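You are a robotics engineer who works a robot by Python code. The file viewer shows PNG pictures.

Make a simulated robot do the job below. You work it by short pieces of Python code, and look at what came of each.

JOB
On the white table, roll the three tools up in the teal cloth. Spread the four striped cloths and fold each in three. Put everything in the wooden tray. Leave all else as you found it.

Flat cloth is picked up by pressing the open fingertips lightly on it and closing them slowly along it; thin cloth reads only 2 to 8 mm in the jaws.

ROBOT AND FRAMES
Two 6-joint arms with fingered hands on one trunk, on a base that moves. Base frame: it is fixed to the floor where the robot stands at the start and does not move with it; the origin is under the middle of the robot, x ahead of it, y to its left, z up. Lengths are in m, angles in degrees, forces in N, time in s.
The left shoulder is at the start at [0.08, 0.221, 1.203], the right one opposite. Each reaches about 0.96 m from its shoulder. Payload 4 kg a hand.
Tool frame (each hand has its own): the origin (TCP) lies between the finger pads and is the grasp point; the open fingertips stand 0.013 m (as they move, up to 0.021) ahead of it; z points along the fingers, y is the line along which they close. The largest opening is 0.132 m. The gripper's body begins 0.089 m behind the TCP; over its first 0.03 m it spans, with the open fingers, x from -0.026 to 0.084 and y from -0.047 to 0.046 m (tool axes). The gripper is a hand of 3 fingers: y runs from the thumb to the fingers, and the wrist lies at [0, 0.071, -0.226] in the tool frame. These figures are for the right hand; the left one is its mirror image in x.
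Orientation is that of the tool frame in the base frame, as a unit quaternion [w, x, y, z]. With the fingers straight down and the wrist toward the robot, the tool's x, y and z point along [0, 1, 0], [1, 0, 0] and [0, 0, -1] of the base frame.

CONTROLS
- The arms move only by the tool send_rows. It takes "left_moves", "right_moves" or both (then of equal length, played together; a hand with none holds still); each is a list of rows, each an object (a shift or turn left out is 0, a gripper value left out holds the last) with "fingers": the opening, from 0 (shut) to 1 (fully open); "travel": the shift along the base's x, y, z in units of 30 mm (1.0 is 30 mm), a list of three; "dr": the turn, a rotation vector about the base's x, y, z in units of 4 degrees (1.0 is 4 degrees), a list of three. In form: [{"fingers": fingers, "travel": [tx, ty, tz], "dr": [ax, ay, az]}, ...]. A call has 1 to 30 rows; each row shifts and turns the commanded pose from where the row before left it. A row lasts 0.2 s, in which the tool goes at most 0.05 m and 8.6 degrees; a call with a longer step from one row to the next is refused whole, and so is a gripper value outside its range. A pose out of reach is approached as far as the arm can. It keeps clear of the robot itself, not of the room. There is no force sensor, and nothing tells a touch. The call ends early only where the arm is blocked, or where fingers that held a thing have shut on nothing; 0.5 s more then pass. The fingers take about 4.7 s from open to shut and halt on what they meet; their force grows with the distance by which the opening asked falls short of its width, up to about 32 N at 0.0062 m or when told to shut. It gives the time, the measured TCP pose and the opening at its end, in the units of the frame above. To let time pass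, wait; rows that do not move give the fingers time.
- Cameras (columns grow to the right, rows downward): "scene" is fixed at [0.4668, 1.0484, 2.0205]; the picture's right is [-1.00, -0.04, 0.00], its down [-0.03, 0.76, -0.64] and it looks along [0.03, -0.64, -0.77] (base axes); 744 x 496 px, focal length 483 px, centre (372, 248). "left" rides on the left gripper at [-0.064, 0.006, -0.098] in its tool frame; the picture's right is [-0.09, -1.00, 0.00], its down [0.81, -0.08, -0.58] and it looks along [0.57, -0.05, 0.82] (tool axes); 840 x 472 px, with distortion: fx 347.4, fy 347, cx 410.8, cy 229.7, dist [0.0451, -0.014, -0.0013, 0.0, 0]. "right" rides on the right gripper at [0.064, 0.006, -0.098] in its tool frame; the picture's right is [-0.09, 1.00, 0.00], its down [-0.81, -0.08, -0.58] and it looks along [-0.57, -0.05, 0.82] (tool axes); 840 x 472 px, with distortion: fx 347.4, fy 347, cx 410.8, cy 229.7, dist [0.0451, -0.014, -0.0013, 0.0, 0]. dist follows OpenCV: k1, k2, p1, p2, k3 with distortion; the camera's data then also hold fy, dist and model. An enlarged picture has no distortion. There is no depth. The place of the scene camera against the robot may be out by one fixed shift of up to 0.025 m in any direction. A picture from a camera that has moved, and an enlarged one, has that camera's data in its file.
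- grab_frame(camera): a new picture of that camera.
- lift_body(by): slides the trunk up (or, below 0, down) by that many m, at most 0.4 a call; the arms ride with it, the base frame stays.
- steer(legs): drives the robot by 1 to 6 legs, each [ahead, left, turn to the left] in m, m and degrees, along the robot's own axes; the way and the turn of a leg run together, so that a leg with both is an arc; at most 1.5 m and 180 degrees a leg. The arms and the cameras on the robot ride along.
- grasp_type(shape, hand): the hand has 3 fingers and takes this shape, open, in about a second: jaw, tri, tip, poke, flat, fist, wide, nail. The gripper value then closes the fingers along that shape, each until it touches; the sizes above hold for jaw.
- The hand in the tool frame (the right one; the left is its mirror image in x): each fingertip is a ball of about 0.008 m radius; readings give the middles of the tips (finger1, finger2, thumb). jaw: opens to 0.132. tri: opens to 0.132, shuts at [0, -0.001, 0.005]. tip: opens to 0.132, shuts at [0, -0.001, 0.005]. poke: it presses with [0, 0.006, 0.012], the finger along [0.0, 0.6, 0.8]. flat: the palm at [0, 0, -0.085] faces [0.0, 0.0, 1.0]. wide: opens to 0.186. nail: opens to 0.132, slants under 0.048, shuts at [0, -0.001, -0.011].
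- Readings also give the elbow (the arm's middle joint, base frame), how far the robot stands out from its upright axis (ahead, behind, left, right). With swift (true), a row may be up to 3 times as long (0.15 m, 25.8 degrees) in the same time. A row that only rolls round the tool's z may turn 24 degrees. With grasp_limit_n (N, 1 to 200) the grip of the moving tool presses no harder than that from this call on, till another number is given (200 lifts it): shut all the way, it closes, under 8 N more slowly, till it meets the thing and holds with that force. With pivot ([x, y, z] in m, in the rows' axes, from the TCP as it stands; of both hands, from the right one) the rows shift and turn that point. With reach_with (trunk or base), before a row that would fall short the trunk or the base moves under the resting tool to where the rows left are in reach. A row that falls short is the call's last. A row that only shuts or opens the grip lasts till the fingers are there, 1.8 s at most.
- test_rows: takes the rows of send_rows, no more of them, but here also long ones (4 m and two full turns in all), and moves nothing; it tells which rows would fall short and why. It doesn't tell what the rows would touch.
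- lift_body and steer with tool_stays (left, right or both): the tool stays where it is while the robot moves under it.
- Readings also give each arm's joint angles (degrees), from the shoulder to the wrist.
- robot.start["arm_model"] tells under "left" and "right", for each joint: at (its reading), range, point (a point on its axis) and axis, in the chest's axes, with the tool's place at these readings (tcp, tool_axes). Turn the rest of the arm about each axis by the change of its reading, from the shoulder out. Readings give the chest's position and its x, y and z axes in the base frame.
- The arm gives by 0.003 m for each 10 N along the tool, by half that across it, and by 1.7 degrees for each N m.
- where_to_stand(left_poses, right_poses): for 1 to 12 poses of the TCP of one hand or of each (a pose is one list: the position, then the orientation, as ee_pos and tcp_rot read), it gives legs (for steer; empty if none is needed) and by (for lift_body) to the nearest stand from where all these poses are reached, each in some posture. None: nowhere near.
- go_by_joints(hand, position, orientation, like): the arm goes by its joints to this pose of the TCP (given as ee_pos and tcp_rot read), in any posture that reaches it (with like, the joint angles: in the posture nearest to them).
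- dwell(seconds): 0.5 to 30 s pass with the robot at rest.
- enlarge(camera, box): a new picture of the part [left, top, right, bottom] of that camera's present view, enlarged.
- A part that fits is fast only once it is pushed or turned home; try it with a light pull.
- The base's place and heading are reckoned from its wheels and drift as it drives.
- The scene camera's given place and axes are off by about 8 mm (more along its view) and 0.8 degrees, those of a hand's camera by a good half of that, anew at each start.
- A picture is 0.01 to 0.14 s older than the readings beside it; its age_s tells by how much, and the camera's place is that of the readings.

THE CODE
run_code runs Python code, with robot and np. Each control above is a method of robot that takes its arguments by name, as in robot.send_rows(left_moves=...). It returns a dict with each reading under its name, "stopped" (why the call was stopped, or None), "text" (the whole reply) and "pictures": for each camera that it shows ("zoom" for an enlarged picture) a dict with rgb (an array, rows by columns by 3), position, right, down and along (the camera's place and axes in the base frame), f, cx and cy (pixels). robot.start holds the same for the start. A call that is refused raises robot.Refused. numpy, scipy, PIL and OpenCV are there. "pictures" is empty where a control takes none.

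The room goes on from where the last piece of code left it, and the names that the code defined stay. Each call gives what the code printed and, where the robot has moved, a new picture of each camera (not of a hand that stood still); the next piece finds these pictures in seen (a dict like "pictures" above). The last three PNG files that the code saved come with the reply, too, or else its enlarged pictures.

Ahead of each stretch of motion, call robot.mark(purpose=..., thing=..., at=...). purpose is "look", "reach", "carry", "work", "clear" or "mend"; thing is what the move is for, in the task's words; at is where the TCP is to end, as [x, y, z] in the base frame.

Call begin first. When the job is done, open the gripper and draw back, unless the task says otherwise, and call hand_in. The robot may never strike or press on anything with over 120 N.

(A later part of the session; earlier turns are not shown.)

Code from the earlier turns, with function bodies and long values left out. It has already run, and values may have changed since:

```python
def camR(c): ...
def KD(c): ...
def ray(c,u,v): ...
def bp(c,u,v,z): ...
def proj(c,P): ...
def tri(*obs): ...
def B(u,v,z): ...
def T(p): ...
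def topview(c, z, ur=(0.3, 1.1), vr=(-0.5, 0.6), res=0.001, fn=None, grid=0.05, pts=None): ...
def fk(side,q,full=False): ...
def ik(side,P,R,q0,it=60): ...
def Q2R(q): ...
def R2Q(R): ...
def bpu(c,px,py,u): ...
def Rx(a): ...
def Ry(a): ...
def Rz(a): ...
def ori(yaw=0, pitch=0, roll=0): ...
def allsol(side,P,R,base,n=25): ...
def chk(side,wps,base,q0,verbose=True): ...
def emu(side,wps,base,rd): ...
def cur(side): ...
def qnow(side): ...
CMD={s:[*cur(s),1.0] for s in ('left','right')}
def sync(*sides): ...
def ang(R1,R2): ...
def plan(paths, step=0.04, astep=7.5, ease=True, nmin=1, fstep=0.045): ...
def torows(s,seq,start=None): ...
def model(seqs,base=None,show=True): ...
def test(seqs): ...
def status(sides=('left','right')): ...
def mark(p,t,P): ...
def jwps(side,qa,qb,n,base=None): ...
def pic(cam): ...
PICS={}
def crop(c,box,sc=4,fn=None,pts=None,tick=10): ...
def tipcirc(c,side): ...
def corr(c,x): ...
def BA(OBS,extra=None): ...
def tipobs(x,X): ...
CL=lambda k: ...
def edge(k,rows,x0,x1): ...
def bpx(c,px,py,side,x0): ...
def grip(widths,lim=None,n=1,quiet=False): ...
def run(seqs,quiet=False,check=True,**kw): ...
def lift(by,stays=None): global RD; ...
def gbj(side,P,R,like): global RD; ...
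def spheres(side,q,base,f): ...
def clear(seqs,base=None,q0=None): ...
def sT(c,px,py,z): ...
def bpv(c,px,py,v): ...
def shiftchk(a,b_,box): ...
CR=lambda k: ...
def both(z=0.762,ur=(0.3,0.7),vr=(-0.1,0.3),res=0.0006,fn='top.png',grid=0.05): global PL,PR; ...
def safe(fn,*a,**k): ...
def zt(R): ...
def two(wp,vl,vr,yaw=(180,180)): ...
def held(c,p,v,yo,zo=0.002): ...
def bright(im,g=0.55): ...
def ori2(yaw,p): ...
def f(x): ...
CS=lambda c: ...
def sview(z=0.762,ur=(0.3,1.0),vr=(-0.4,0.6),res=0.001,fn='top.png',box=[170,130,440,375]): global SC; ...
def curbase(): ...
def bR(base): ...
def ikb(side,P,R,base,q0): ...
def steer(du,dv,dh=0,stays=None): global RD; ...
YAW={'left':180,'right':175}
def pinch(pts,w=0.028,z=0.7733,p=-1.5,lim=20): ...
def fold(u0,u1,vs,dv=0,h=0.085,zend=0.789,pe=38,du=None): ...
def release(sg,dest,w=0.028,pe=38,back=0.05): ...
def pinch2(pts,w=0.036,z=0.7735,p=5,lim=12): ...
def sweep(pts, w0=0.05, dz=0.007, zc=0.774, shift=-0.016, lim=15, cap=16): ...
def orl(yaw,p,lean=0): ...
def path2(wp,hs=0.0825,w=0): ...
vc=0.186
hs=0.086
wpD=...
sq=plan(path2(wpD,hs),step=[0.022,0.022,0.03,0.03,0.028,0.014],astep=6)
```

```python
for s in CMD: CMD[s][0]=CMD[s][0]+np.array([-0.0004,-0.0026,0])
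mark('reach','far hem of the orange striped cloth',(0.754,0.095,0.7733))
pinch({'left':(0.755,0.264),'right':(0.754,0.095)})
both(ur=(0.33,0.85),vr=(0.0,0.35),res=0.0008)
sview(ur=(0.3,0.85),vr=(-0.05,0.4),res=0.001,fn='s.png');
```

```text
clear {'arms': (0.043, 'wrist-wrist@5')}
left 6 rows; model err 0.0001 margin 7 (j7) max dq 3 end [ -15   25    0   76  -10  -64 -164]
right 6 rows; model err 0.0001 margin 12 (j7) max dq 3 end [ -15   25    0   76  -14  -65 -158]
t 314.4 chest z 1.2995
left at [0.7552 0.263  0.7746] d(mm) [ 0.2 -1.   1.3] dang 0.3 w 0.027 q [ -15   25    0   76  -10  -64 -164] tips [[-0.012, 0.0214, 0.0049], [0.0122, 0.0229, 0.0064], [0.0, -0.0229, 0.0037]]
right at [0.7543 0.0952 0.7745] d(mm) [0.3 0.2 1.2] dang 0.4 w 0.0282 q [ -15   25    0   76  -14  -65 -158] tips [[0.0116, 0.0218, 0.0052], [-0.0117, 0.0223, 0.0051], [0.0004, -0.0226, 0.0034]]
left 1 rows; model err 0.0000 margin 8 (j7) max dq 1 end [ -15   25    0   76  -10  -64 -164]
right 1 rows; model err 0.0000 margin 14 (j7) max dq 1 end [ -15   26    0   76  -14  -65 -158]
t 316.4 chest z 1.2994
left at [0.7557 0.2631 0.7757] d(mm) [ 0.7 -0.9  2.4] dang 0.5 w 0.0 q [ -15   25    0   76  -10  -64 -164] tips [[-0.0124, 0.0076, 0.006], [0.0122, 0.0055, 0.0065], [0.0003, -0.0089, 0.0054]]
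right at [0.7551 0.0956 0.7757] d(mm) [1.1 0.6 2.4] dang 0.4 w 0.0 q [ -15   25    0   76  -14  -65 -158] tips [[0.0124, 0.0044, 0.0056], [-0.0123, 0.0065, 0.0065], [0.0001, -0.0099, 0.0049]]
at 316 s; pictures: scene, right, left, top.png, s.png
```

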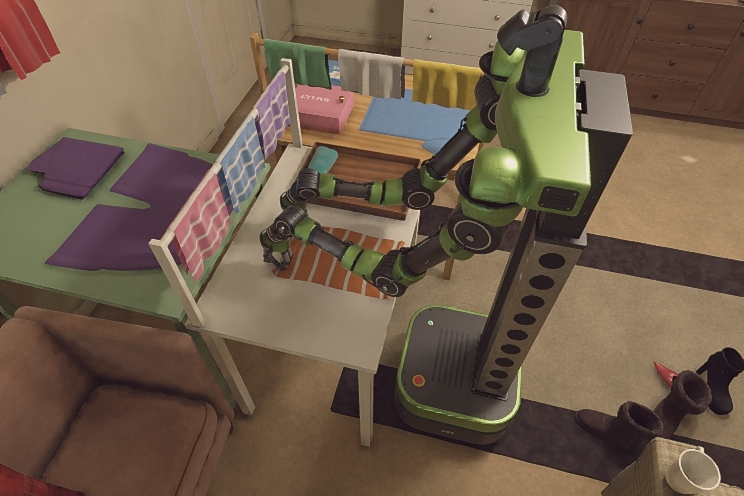

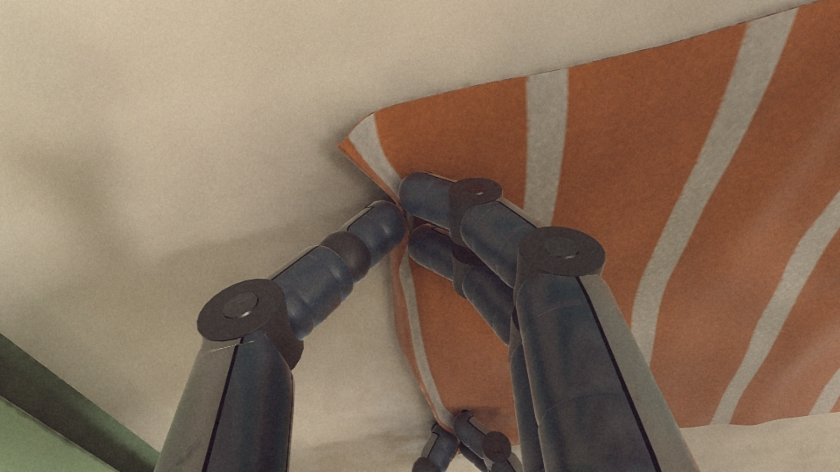

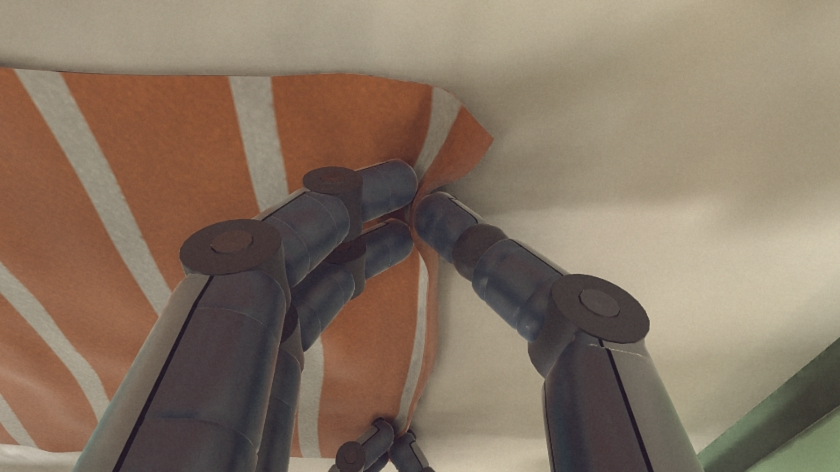

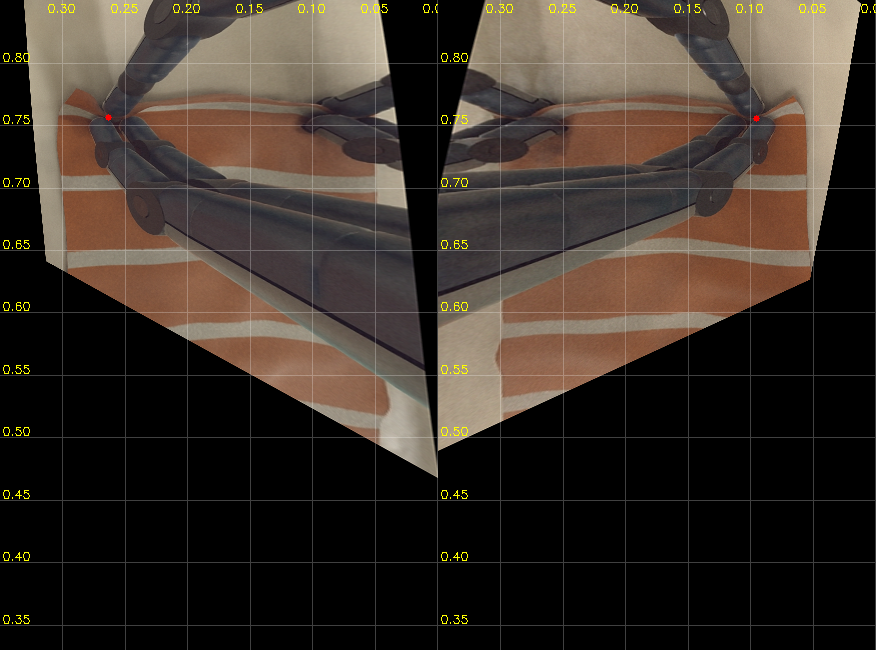

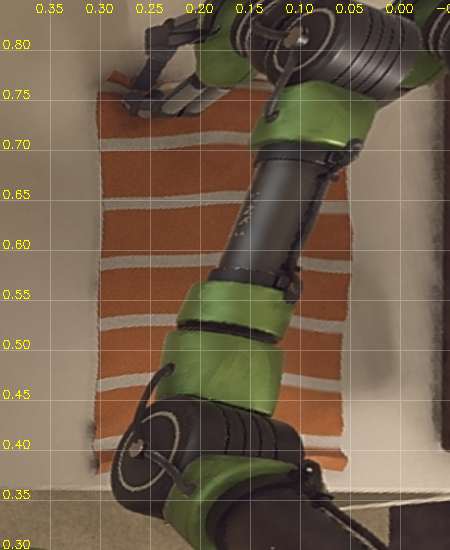

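```python
mark('work','orange striped cloth (fold the far third)',(0.538,0.097,0.789))
sq=fold(0.755,0.538,{'left':0.264,'right':0.095},0.002);clear(sq);safe(run,sq)
release(1,{'left':((0.395,0.264,0.825),ori(180,0)),'right':((0.395,0.097,0.825),ori(175,0))})
both(ur=(0.32,0.70),vr=(0.0,0.35),res=0.0005)
```

```text
clear {'table': (0.031, 'r.k1@16'), 'arms': (0.043, 'wrist-wrist@16')}
left 17 rows; model err 0.0001 margin 8 (j7) max dq 9 end [ -38  -25    0  119  -67  -41 -111]
right 17 rows; model err 0.0001 margin 14 (j7) max dq 8 end [ -40  -24    0  118  -68  -46 -105]
t 320.4 chest z 1.2994
left at [0.538  0.2655 0.79  ] d(mm) [-0.  -0.5  1. ] dang 0.2 w 0.0 q [ -38  -25    0  118  -68  -41 -110] tips [[-0.0124, 0.0076, 0.006], [0.0122, 0.0055, 0.0065], [-0.0005, -0.0081, 0.0045]]
right at [0.5379 0.0977 0.7886] d(mm) [-0.1  0.7 -0.4] dang 0.2 w 0.0 q [ -40  -24    0  117  -69  -46 -104] tips [[0.0116, 0.005, 0.0055], [-0.0124, 0.0058, 0.0067], [-0.001, -0.0085, 0.0055]]
clear {'table': (0.032, 'r.k1@0'), 'arms': (0.041, 'wrist-wrist@8')}
left 9 rows; model err 0.0001 margin 7 (j4) max dq 10 end [ -41  -24    0  140  -25  -84 -143]
right 9 rows; model err 0.0001 margin 8 (j4) max dq 10 end [ -43  -23    0  139  -28  -87 -139]
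t 323.9 chest z 1.2994
left at [0.3945 0.2639 0.8261] d(mm) [-0.5 -0.1  1.1] dang 0.3 w 0.0273 q [ -42  -24    0  139  -26  -83 -142] tips [[-0.0131, 0.022, 0.0052], [0.0112, 0.0225, 0.0043], [0.0002, -0.0236, 0.0035]]
right at [0.3948 0.0975 0.8247] d(mm) [-0.2  0.5 -0.3] dang 0.1 w 0.0289 q [ -43  -24    0  139  -28  -86 -138] tips [[0.0126, 0.0217, 0.0058], [-0.012, 0.0221, 0.0052], [0.0001, -0.0229, 0.0035]]
at 324 s; pictures: scene, right, left, top.png
```

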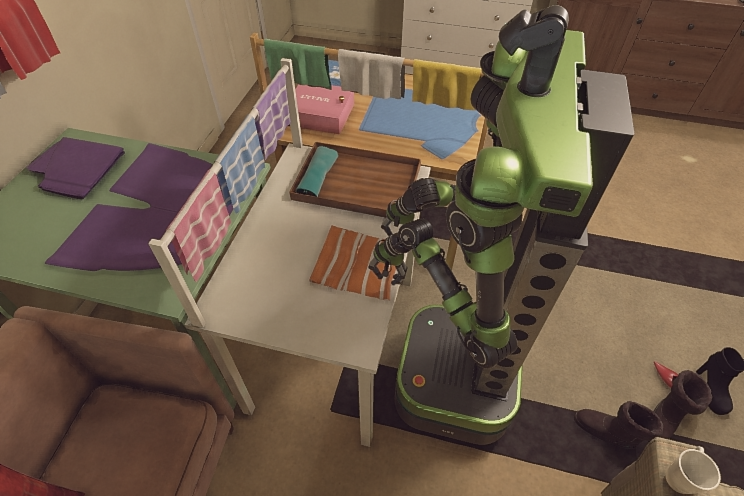

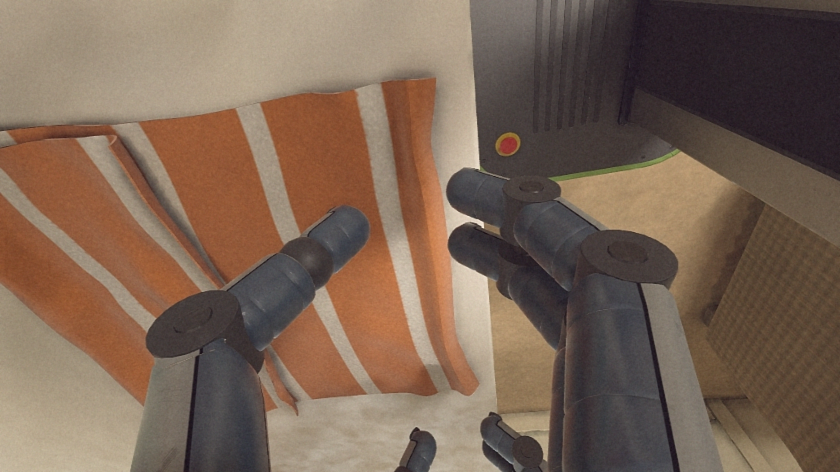

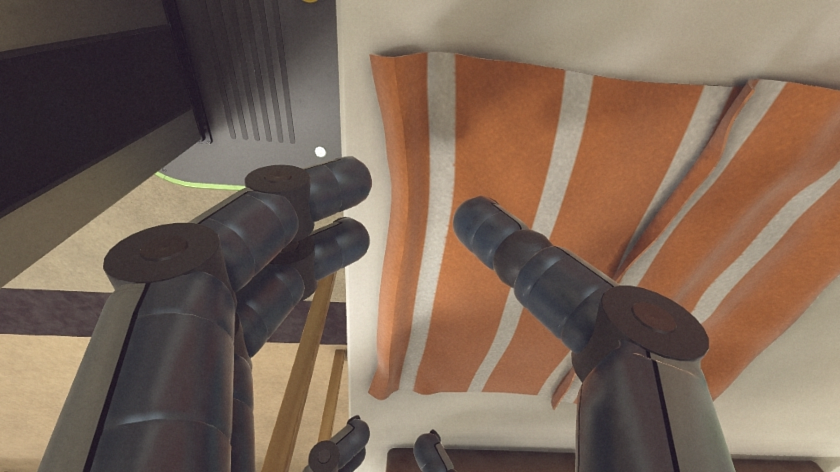

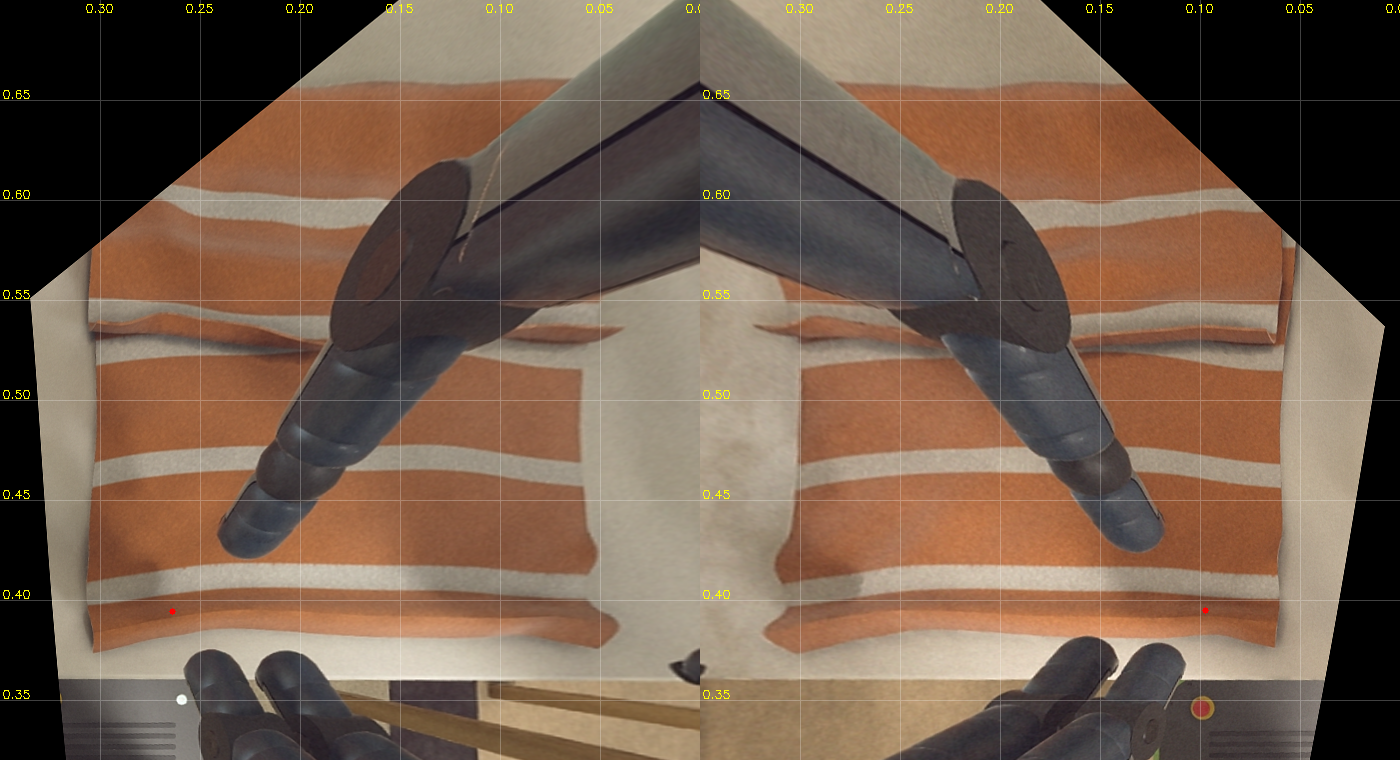

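```python
mark('reach','near hem of the orange striped cloth',(0.396,0.099,0.7733))
pinch({'left':(0.395,0.265),'right':(0.396,0.099)},p=-2)
mark('work','orange striped cloth (draw to the table edge for the second fold)',(0.212,0.099,0.795))
sq=plan({s:[((0.385,CMD[s][0][1],0.785),ori(YAW[s],-2),0),((0.346,CMD[s][0][1],0.797),ori(YAW[s],-3),0)] for s in CMD},step=[0.01,0.016]);clear(sq);safe(run,sq)
both(ur=(0.28,0.70),vr=(0.0,0.35),res=0.0006)
sview(ur=(0.3,0.85),vr=(-0.05,0.4),res=0.001,fn='s.png');
```

```text
clear {'arms': (0.04, 'wrist-wrist@5')}
left 6 rows; model err 0.0001 margin 9 (j4) max dq 2 end [ -40  -25    0  132  -24  -77 -141]
right 6 rows; model err 0.0001 margin 9 (j4) max dq 2 end [ -41  -24    0  131  -27  -80 -136]
t 325.4 chest z 1.2996
left at [0.395  0.2645 0.775 ] d(mm) [ 0.  -0.5  1.7] dang 0.2 w 0.0274 q [ -40  -26    0  132  -24  -76 -140] tips [[-0.0131, 0.022, 0.0052], [0.0112, 0.0225, 0.0043], [0.0002, -0.0236, 0.0035]]
right at [0.3963 0.0998 0.7751] d(mm) [0.3 0.8 1.8] dang 0.1 w 0.0294 q [ -42  -24    0  131  -27  -79 -135] tips [[0.0126, 0.0217, 0.0058], [-0.012, 0.0221, 0.0052], [0.0001, -0.0229, 0.0035]]
left 1 rows; model err 0.0000 margin 15 (j4) max dq 1 end [ -40  -25    0  132  -24  -77 -141]
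right 1 rows; model err 0.0001 margin 16 (j4) max dq 1 end [ -41  -24    0  131  -27  -80 -136]
t 327.6 chest z 1.2995
left at [0.3947 0.2638 0.7757] d(mm) [-0.3 -1.2  2.4] dang 0.2 w 0.0 q [ -40  -26    0  132  -24  -77 -140] tips [[-0.0115, 0.0049, 0.0062], [0.0112, 0.0052, 0.0057], [0.0, -0.0057, 0.005]]
right at [0.3961 0.1003 0.7756] d(mm) [0.1 1.3 2.3] dang 0.2 w 0.0 q [ -42  -24    0  131  -27  -80 -135] tips [[0.0119, 0.006, 0.0061], [-0.0125, 0.0068, 0.0056], [-0.0001, -0.0099, 0.0046]]
clear {'arms': (0.04, 'wrist-wrist@5')}
left 6 rows; model err 0.0001 margin 8 (j4) max dq 3 end [ -49  -30    0  139  -27  -84 -134]
right 6 rows; model err 0.0001 margin 9 (j4) max dq 3 end [ -51  -29    0  138  -30  -87 -129]
t 329.4 chest z 1.2994
left at [0.3463 0.2647 0.7981] d(mm) [ 0.3 -0.3  1.1] dang 0.3 w 0.0 q [ -50  -30    0  139  -28  -83 -133] tips [[-0.0116, 0.004, 0.0065], [0.0112, 0.0052, 0.0057], [0.0, -0.0057, 0.005]]
right at [0.3461 0.1003 0.7975] d(mm) [0.1 1.3 0.5] dang 0.3 w 0.0 q [ -51  -29    0  138  -30  -86 -128] tips [[0.0119, 0.006, 0.0061], [-0.0125, 0.0068, 0.0056], [-0.0001, -0.0099, 0.0046]]
at 329 s; pictures: scene, right, left, top.png, s.png
```

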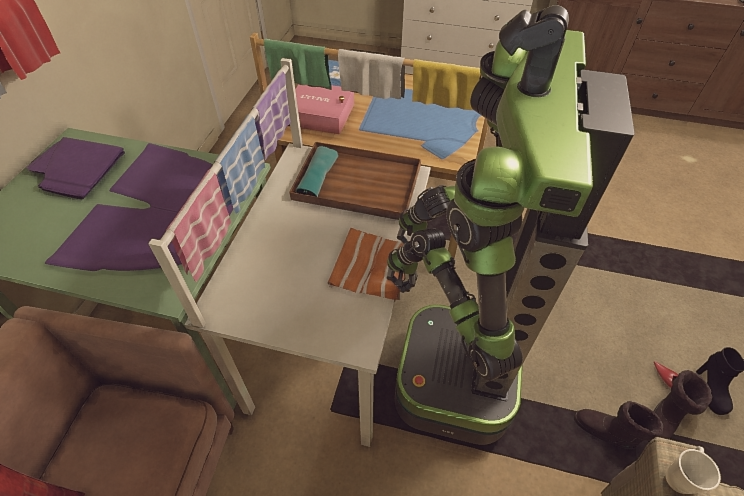

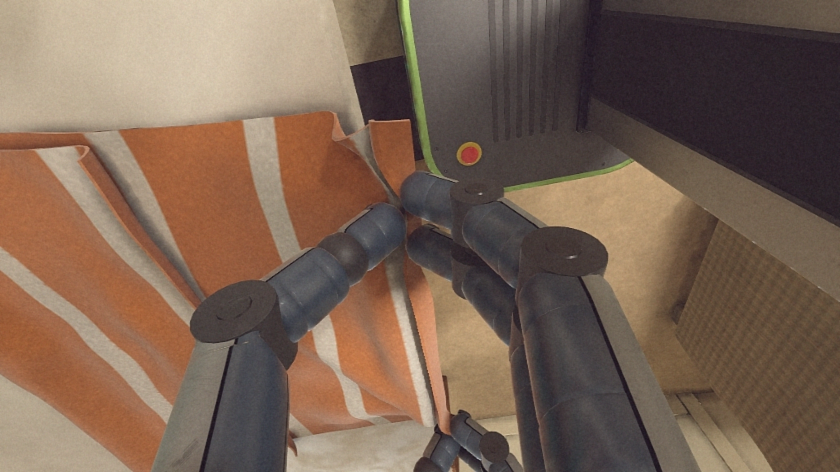

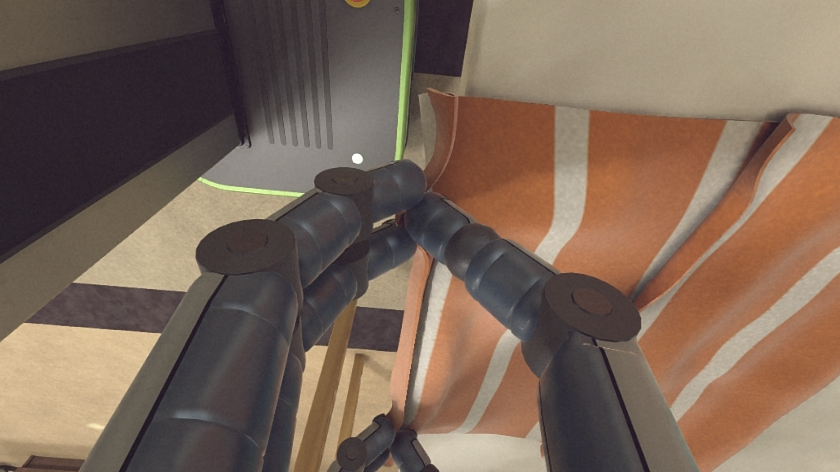

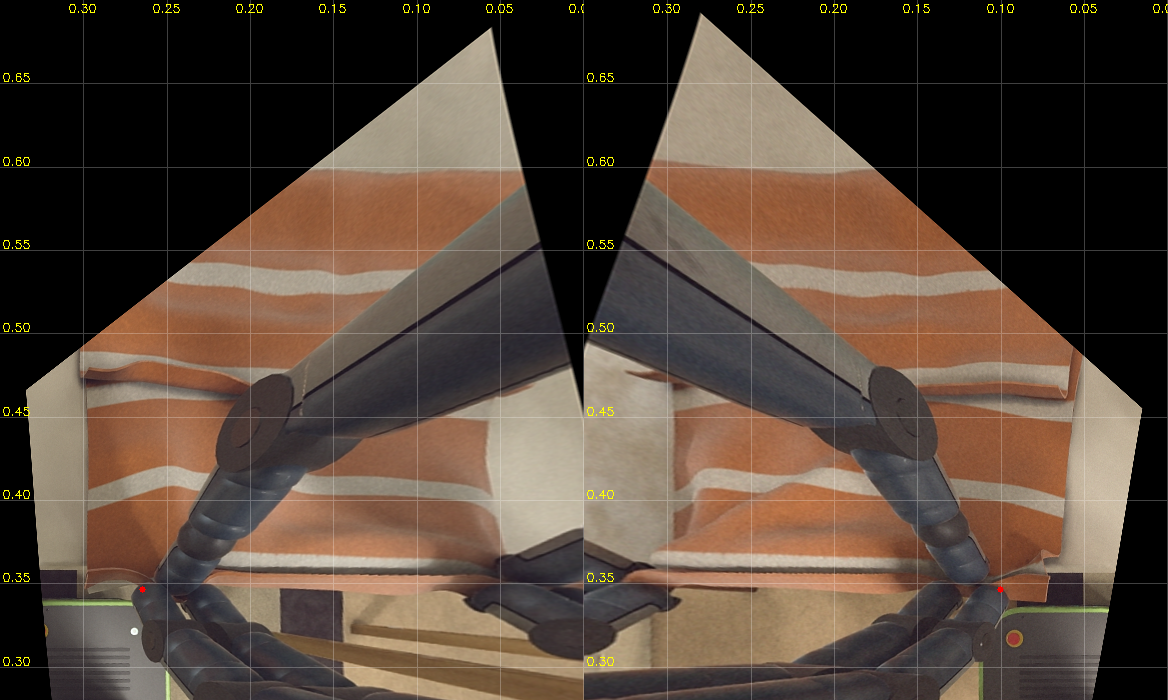

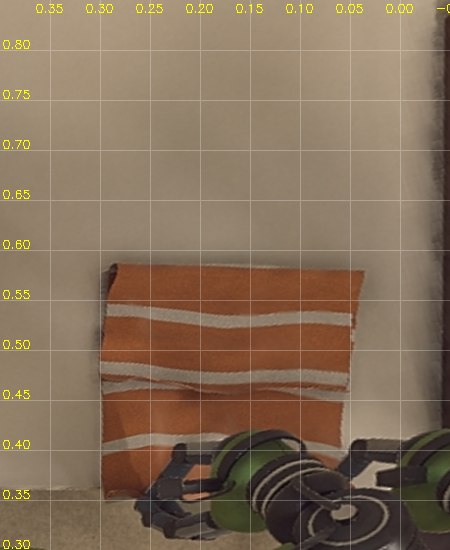

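```python
steer(-0.125,0,0.1)
status()
sview(ur=(0.2,0.7),vr=(-0.05,0.4),res=0.001,fn='s.png');
both(ur=(0.2,0.55),vr=(0.0,0.35),res=0.0006)
```

```text
steer None [-0.035  0.181  0.074  1.299] 331.1
left at [0.2206 0.2654 0.7983] d(mm) [0. 0. 0.] dang 0.0 w 0.0 q [ -50  -30    0  139  -28  -83 -133] tips [[-0.0116, 0.004, 0.0065], [0.0112, 0.0052, 0.0057], [0.0, -0.0057, 0.005]]
right at [0.2209 0.1007 0.7977] d(mm) [0. 0. 0.] dang 0.0 w 0.0 q [ -51  -29    0  138  -30  -86 -128] tips [[0.0119, 0.006, 0.0061], [-0.0125, 0.0068, 0.0056], [-0.0001, -0.0099, 0.0046]]
at 331 s; pictures: scene, right, left, s.png, top.png
```

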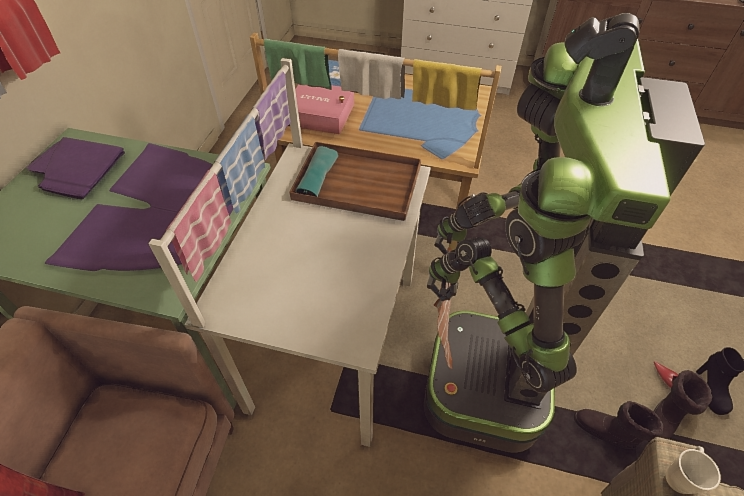

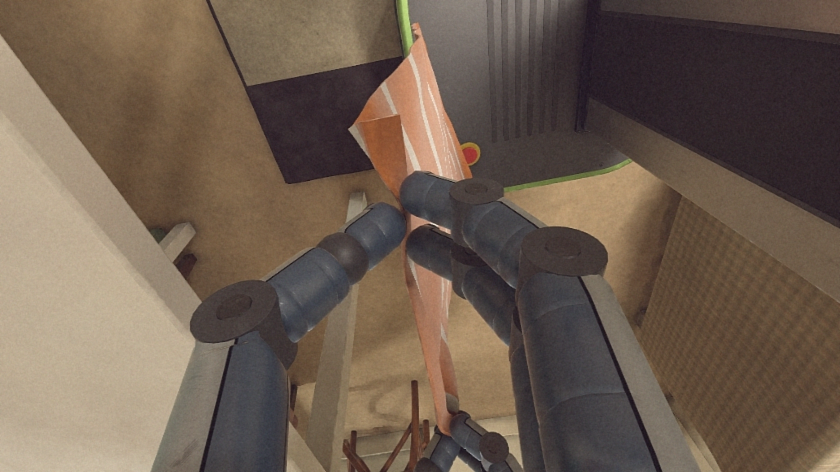

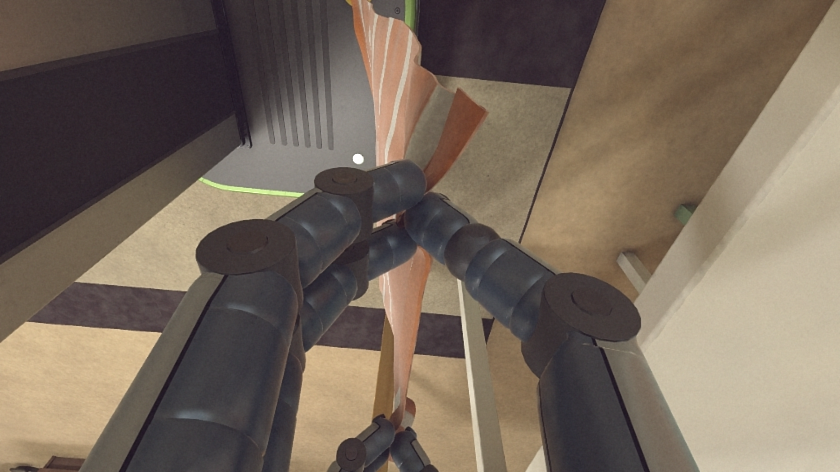

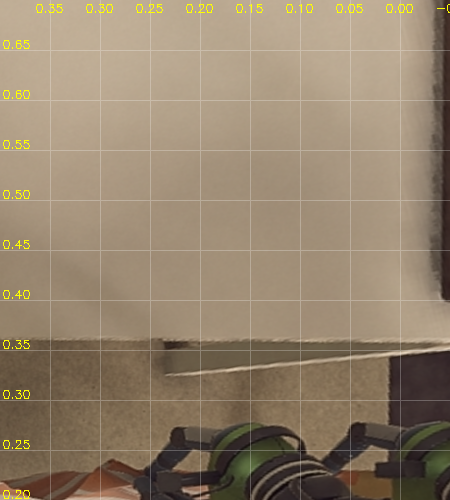

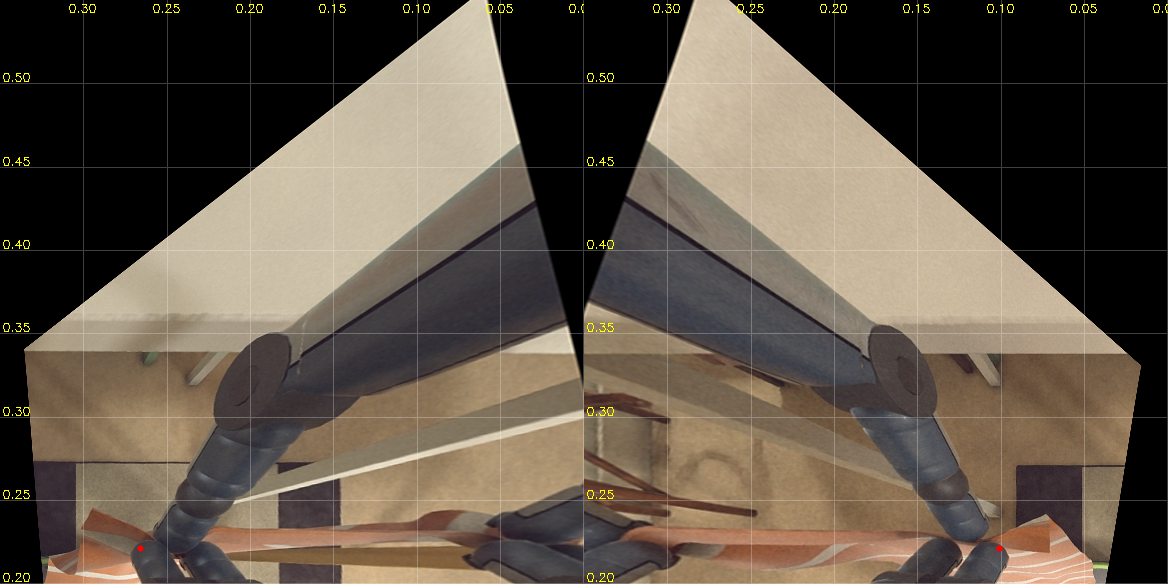

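```python
mark('mend','orange striped cloth (draw back onto the table)',(0.762,0.1,0.80))
steer(0.04,0,0)
vc=0.183;hs=0.0835
wp=[(0.31,vc,0.85,0,180,175),(0.42,vc,0.885,-3,180,175),(0.60,vc,0.85,-3,180,175),(0.72,vc,0.812,-2,180,175),(0.762,vc,0.80,0,180,175)]
sq=plan(path2(wp,hs),step=[0.025,0.03,0.03,0.024,0.014],astep=6);clear(sq);safe(run,sq)
sview(ur=(0.3,0.85),vr=(-0.05,0.4),res=0.001,fn='s.png');
```

```text
steer None [0.007 0.181 0.104 1.299] 332.9
clear {'arms': (0.04, 'wrist-wrist@0')}
left 23 rows; model err 0.0000 margin 4 (j4) max dq 6 end [ -13   42    0   52  -10  -55 -165]
right 23 rows; model err 0.0000 margin 5 (j4) max dq 6 end [ -13   42    0   51  -14  -56 -158]
t 338.2 chest z 1.2994
left at [0.7617 0.2658 0.8003] d(mm) [-0.3 -0.7  0.3] dang 0.3 w 0.0 q [ -13   41    0   54  -10  -55 -165] tips [[-0.0116, 0.004, 0.0065], [0.0112, 0.0052, 0.0057], [0.0, -0.0057, 0.005]]
right at [0.7611 0.1001 0.8004] d(mm) [-0.9  0.6  0.4] dang 0.4 w 0.0 q [ -13   41    0   53  -14  -56 -158] tips [[0.0119, 0.006, 0.0061], [-0.0125, 0.0068, 0.0056], [-0.0001, -0.0099, 0.0046]]
at 338 s; pictures: scene, right, left, s.png
```

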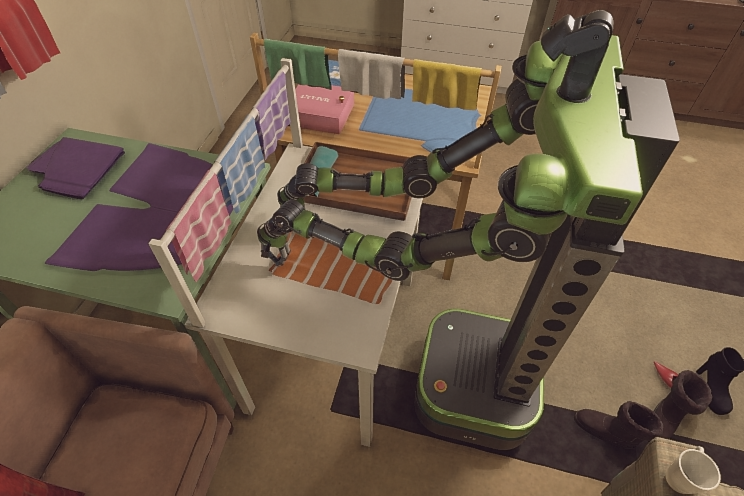

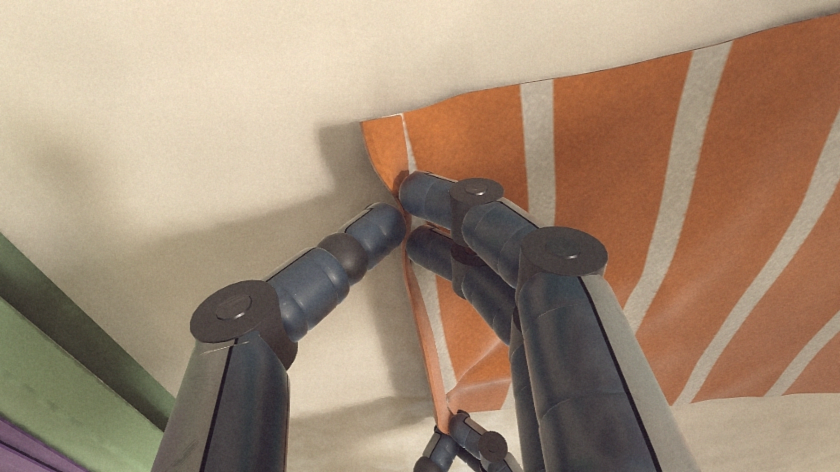

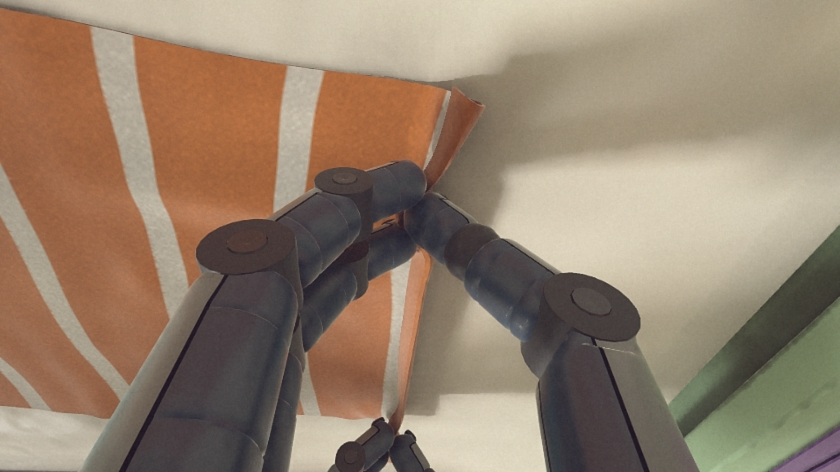

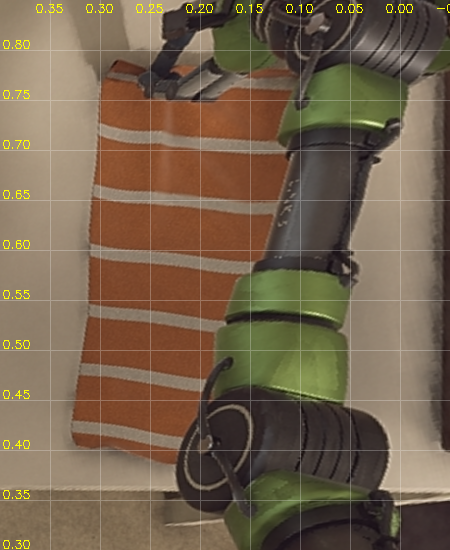

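```python
both(ur=(0.45,0.82),vr=(0.0,0.38),res=0.0006)
SC=CS(robot.enlarge(camera='scene',box=[265,215,410,315])['pictures']['zoom']);topview(SC,0.762,(0.33,0.83),(0.0,0.4),0.0006,fn='s.png');
```

```text
at 338 s; pictures: top.png, s.png
```

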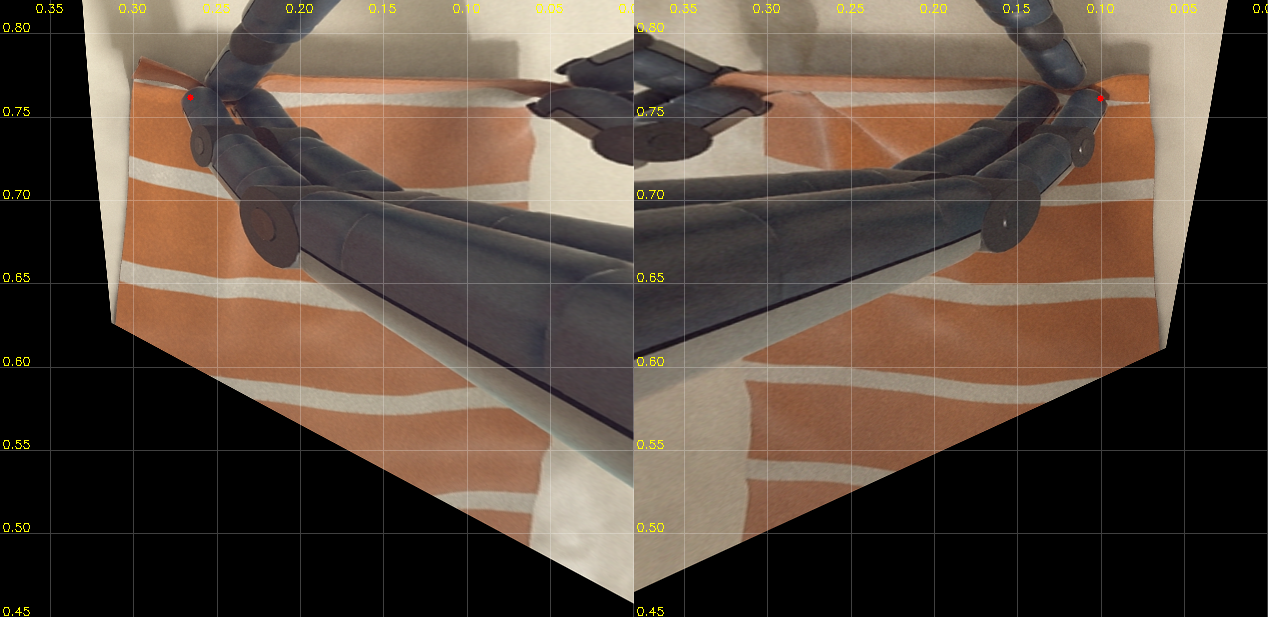

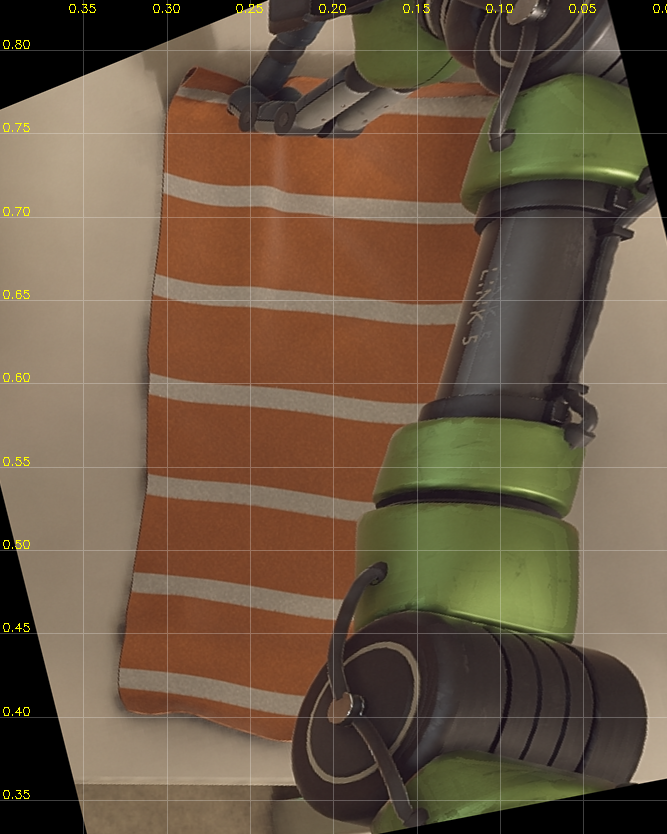

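```python
mark('work','orange striped cloth (fold the far third)',(0.538,0.103,0.786))
sq=fold(0.762,0.55,{'left':0.2665,'right':0.0995},0.003,h=0.088,zend=0.786,pe=50,du={'left':(0,0.012),'right':(0,-0.011)})
clear(sq);safe(run,sq)
release(1,{'left':((0.412,0.283,0.825),ori(180,0)),'right':((0.395,0.115,0.825),ori(175,0))},pe=50)
both(ur=(0.32,0.70),vr=(0.02,0.37),res=0.0005)
```

```text
clear {'table': (0.015, 'r.k1@15'), 'arms': (0.041, 'wrist-wrist@3')}
left 16 rows; model err 0.0001 margin 8 (j7) max dq 20 end [-27 -14   0 103 -92 -27 -88]
right 16 rows; model err 0.0001 margin 15 (j7) max dq 18 end [-32 -16   0 104 -91 -36 -84]
t 342.1 chest z 1.2994
left at [0.5614 0.2688 0.7876] d(mm) [-0.6 -0.7  1.6] dang 0.2 w 0.0 q [-28 -14   0 102 -93 -28 -86] tips [[-0.0116, 0.004, 0.0065], [0.0112, 0.0052, 0.0057], [-0.0006, -0.0051, 0.0031]]
right at [0.5388 0.1036 0.7873] d(mm) [-0.2  1.1  1.3] dang 0.1 w 0.0 q [-32 -15   0 104 -92 -36 -83] tips [[0.0127, 0.0052, 0.0056], [-0.0123, 0.0052, 0.0057], [-0.0001, -0.0099, 0.0046]]
clear {'table': (0.015, 'r.k1@0'), 'arms': (0.042, 'wrist-wrist@0')}
left 11 rows; model err 0.0001 margin 14 (j7) max dq 16 end [ -25  -11    0  130  -16  -82 -158]
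right 11 rows; model err 0.0000 margin 18 (j4) max dq 14 end [ -34  -10    0  129  -24  -86 -147]
t 346.4 chest z 1.2994
left at [0.4104 0.2834 0.8251] d(mm) [-1.6  0.4  0.1] dang 0.2 w 0.0264 q [ -25  -12    0  130  -16  -81 -158] tips [[-0.012, 0.0223, 0.0054], [0.0131, 0.0207, 0.0064], [0.0003, -0.0236, 0.0047]]
right at [0.3944 0.1153 0.8253] d(mm) [-0.6  0.3  0.3] dang 0.0 w 0.0265 q [ -34  -11    0  129  -24  -85 -146] tips [[0.0123, 0.0214, 0.0048], [-0.0119, 0.0218, 0.0066], [-0.0007, -0.023, 0.0047]]
at 346 s; pictures: scene, right, left, top.png
```

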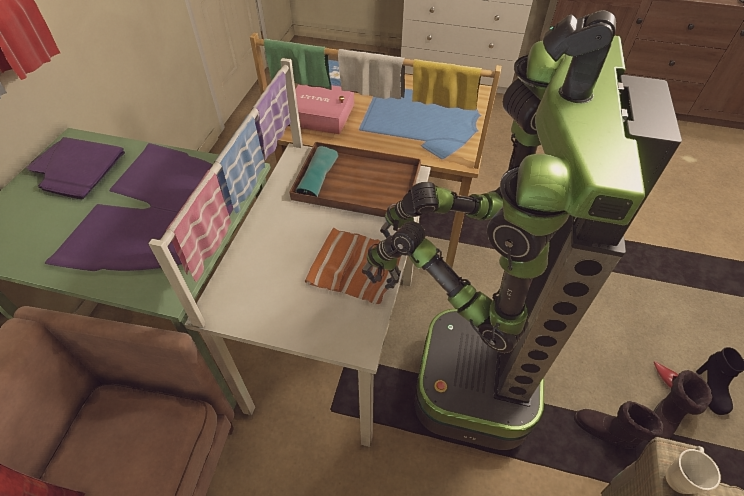

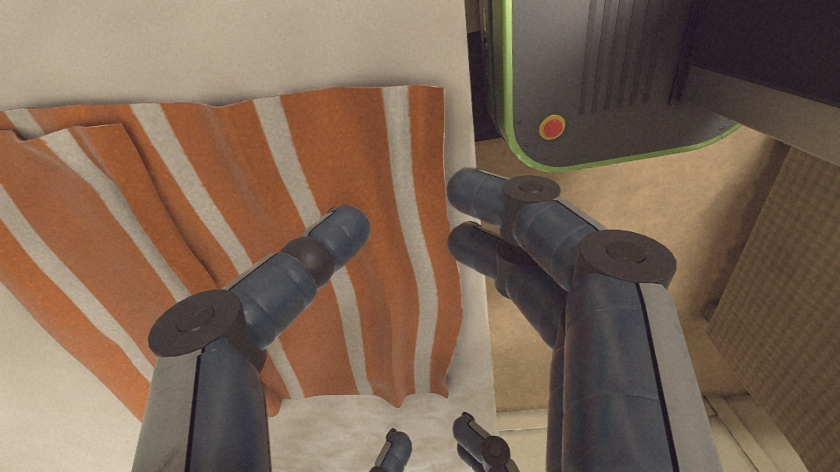

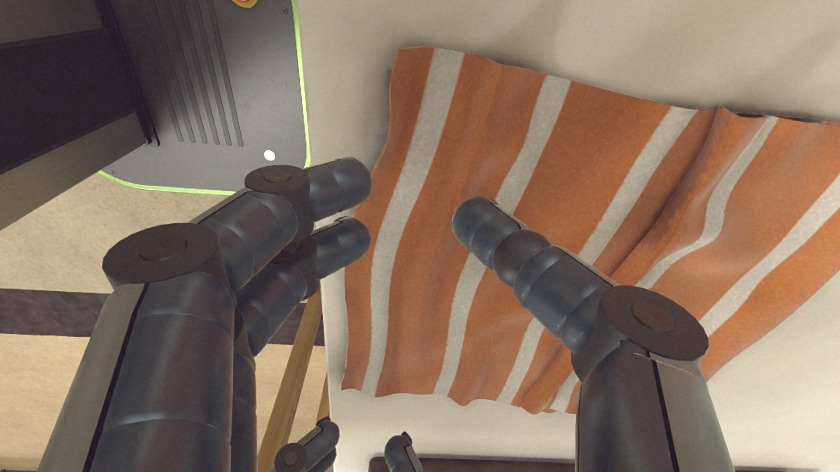

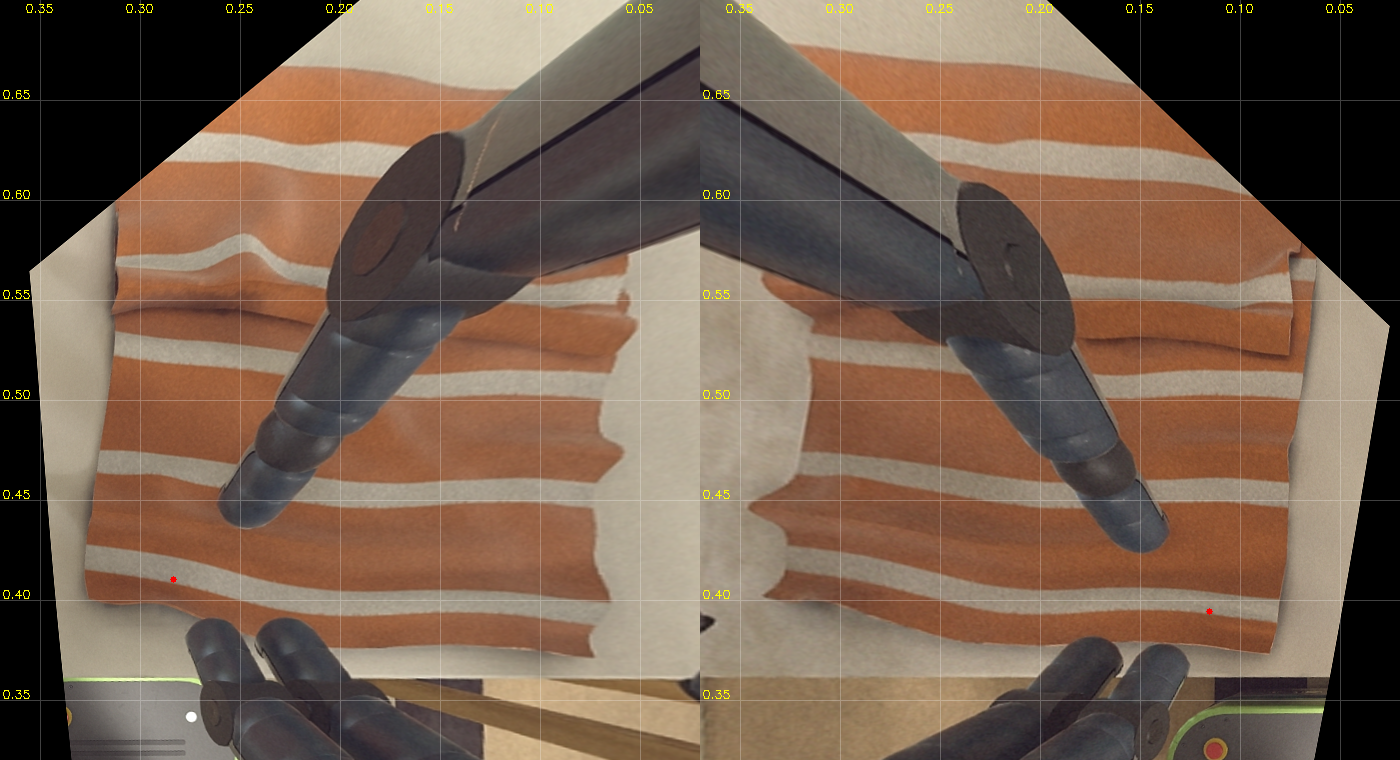

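```python
mark('reach','near hem of the orange striped cloth',(0.392,0.123,0.7733))
pinch({'left':(0.410,0.287),'right':(0.392,0.123)},p=-2)
both(ur=(0.32,0.70),vr=(0.02,0.37),res=0.0006)
SC=CS(robot.enlarge(camera='scene',box=[280,215,410,315])['pictures']['zoom']);topview(SC,0.766,(0.33,0.73),(0.0,0.4),0.0006,fn='s.png');
```

```text
clear {'arms': (0.039, 'wrist-wrist@5')}
left 6 rows; model err 0.0001 margin 14 (j7) max dq 2 end [ -24  -13    0  123  -15  -75 -157]
right 6 rows; model err 0.0001 margin 19 (j4) max dq 2 end [ -35  -11    0  122  -24  -80 -143]
t 348.0 chest z 1.2996
left at [0.409  0.2873 0.7746] d(mm) [-1.   0.3  1.3] dang 0.2 w 0.0268 q [ -24  -14    0  123  -15  -74 -157] tips [[-0.012, 0.0223, 0.0054], [0.0131, 0.0207, 0.0064], [-0.0005, -0.0219, 0.0042]]
right at [0.3915 0.123  0.7752] d(mm) [-0.5  0.   1.9] dang 0.3 w 0.0268 q [ -35  -12    0  121  -24  -79 -142] tips [[0.0123, 0.0214, 0.0048], [-0.0119, 0.0218, 0.0066], [-0.0007, -0.023, 0.0047]]
left 1 rows; model err 0.0001 margin 15 (j7) max dq 1 end [ -24  -13    0  123  -15  -75 -157]
right 1 rows; model err 0.0001 margin 26 (j4) max dq 1 end [ -34  -11    0  121  -24  -80 -143]
t 350.0 chest z 1.2995
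left at [0.4087 0.2868 0.7756] d(mm) [-1.3 -0.2  2.3] dang 0.2 w 0.0 q [ -24  -14    0  123  -15  -74 -157] tips [[-0.0119, 0.0045, 0.0061], [0.012, 0.0032, 0.0052], [0.0, -0.0101, 0.0033]]
right at [0.3919 0.1238 0.7758] d(mm) [-0.1  0.8  2.5] dang 0.4 w 0.0 q [ -35  -12    0  122  -24  -79 -142] tips [[0.0118, 0.0056, 0.0055], [-0.012, 0.0061, 0.0055], [0.0003, -0.0095, 0.0051]]
at 350 s; pictures: scene, right, left, top.png, s.png
```

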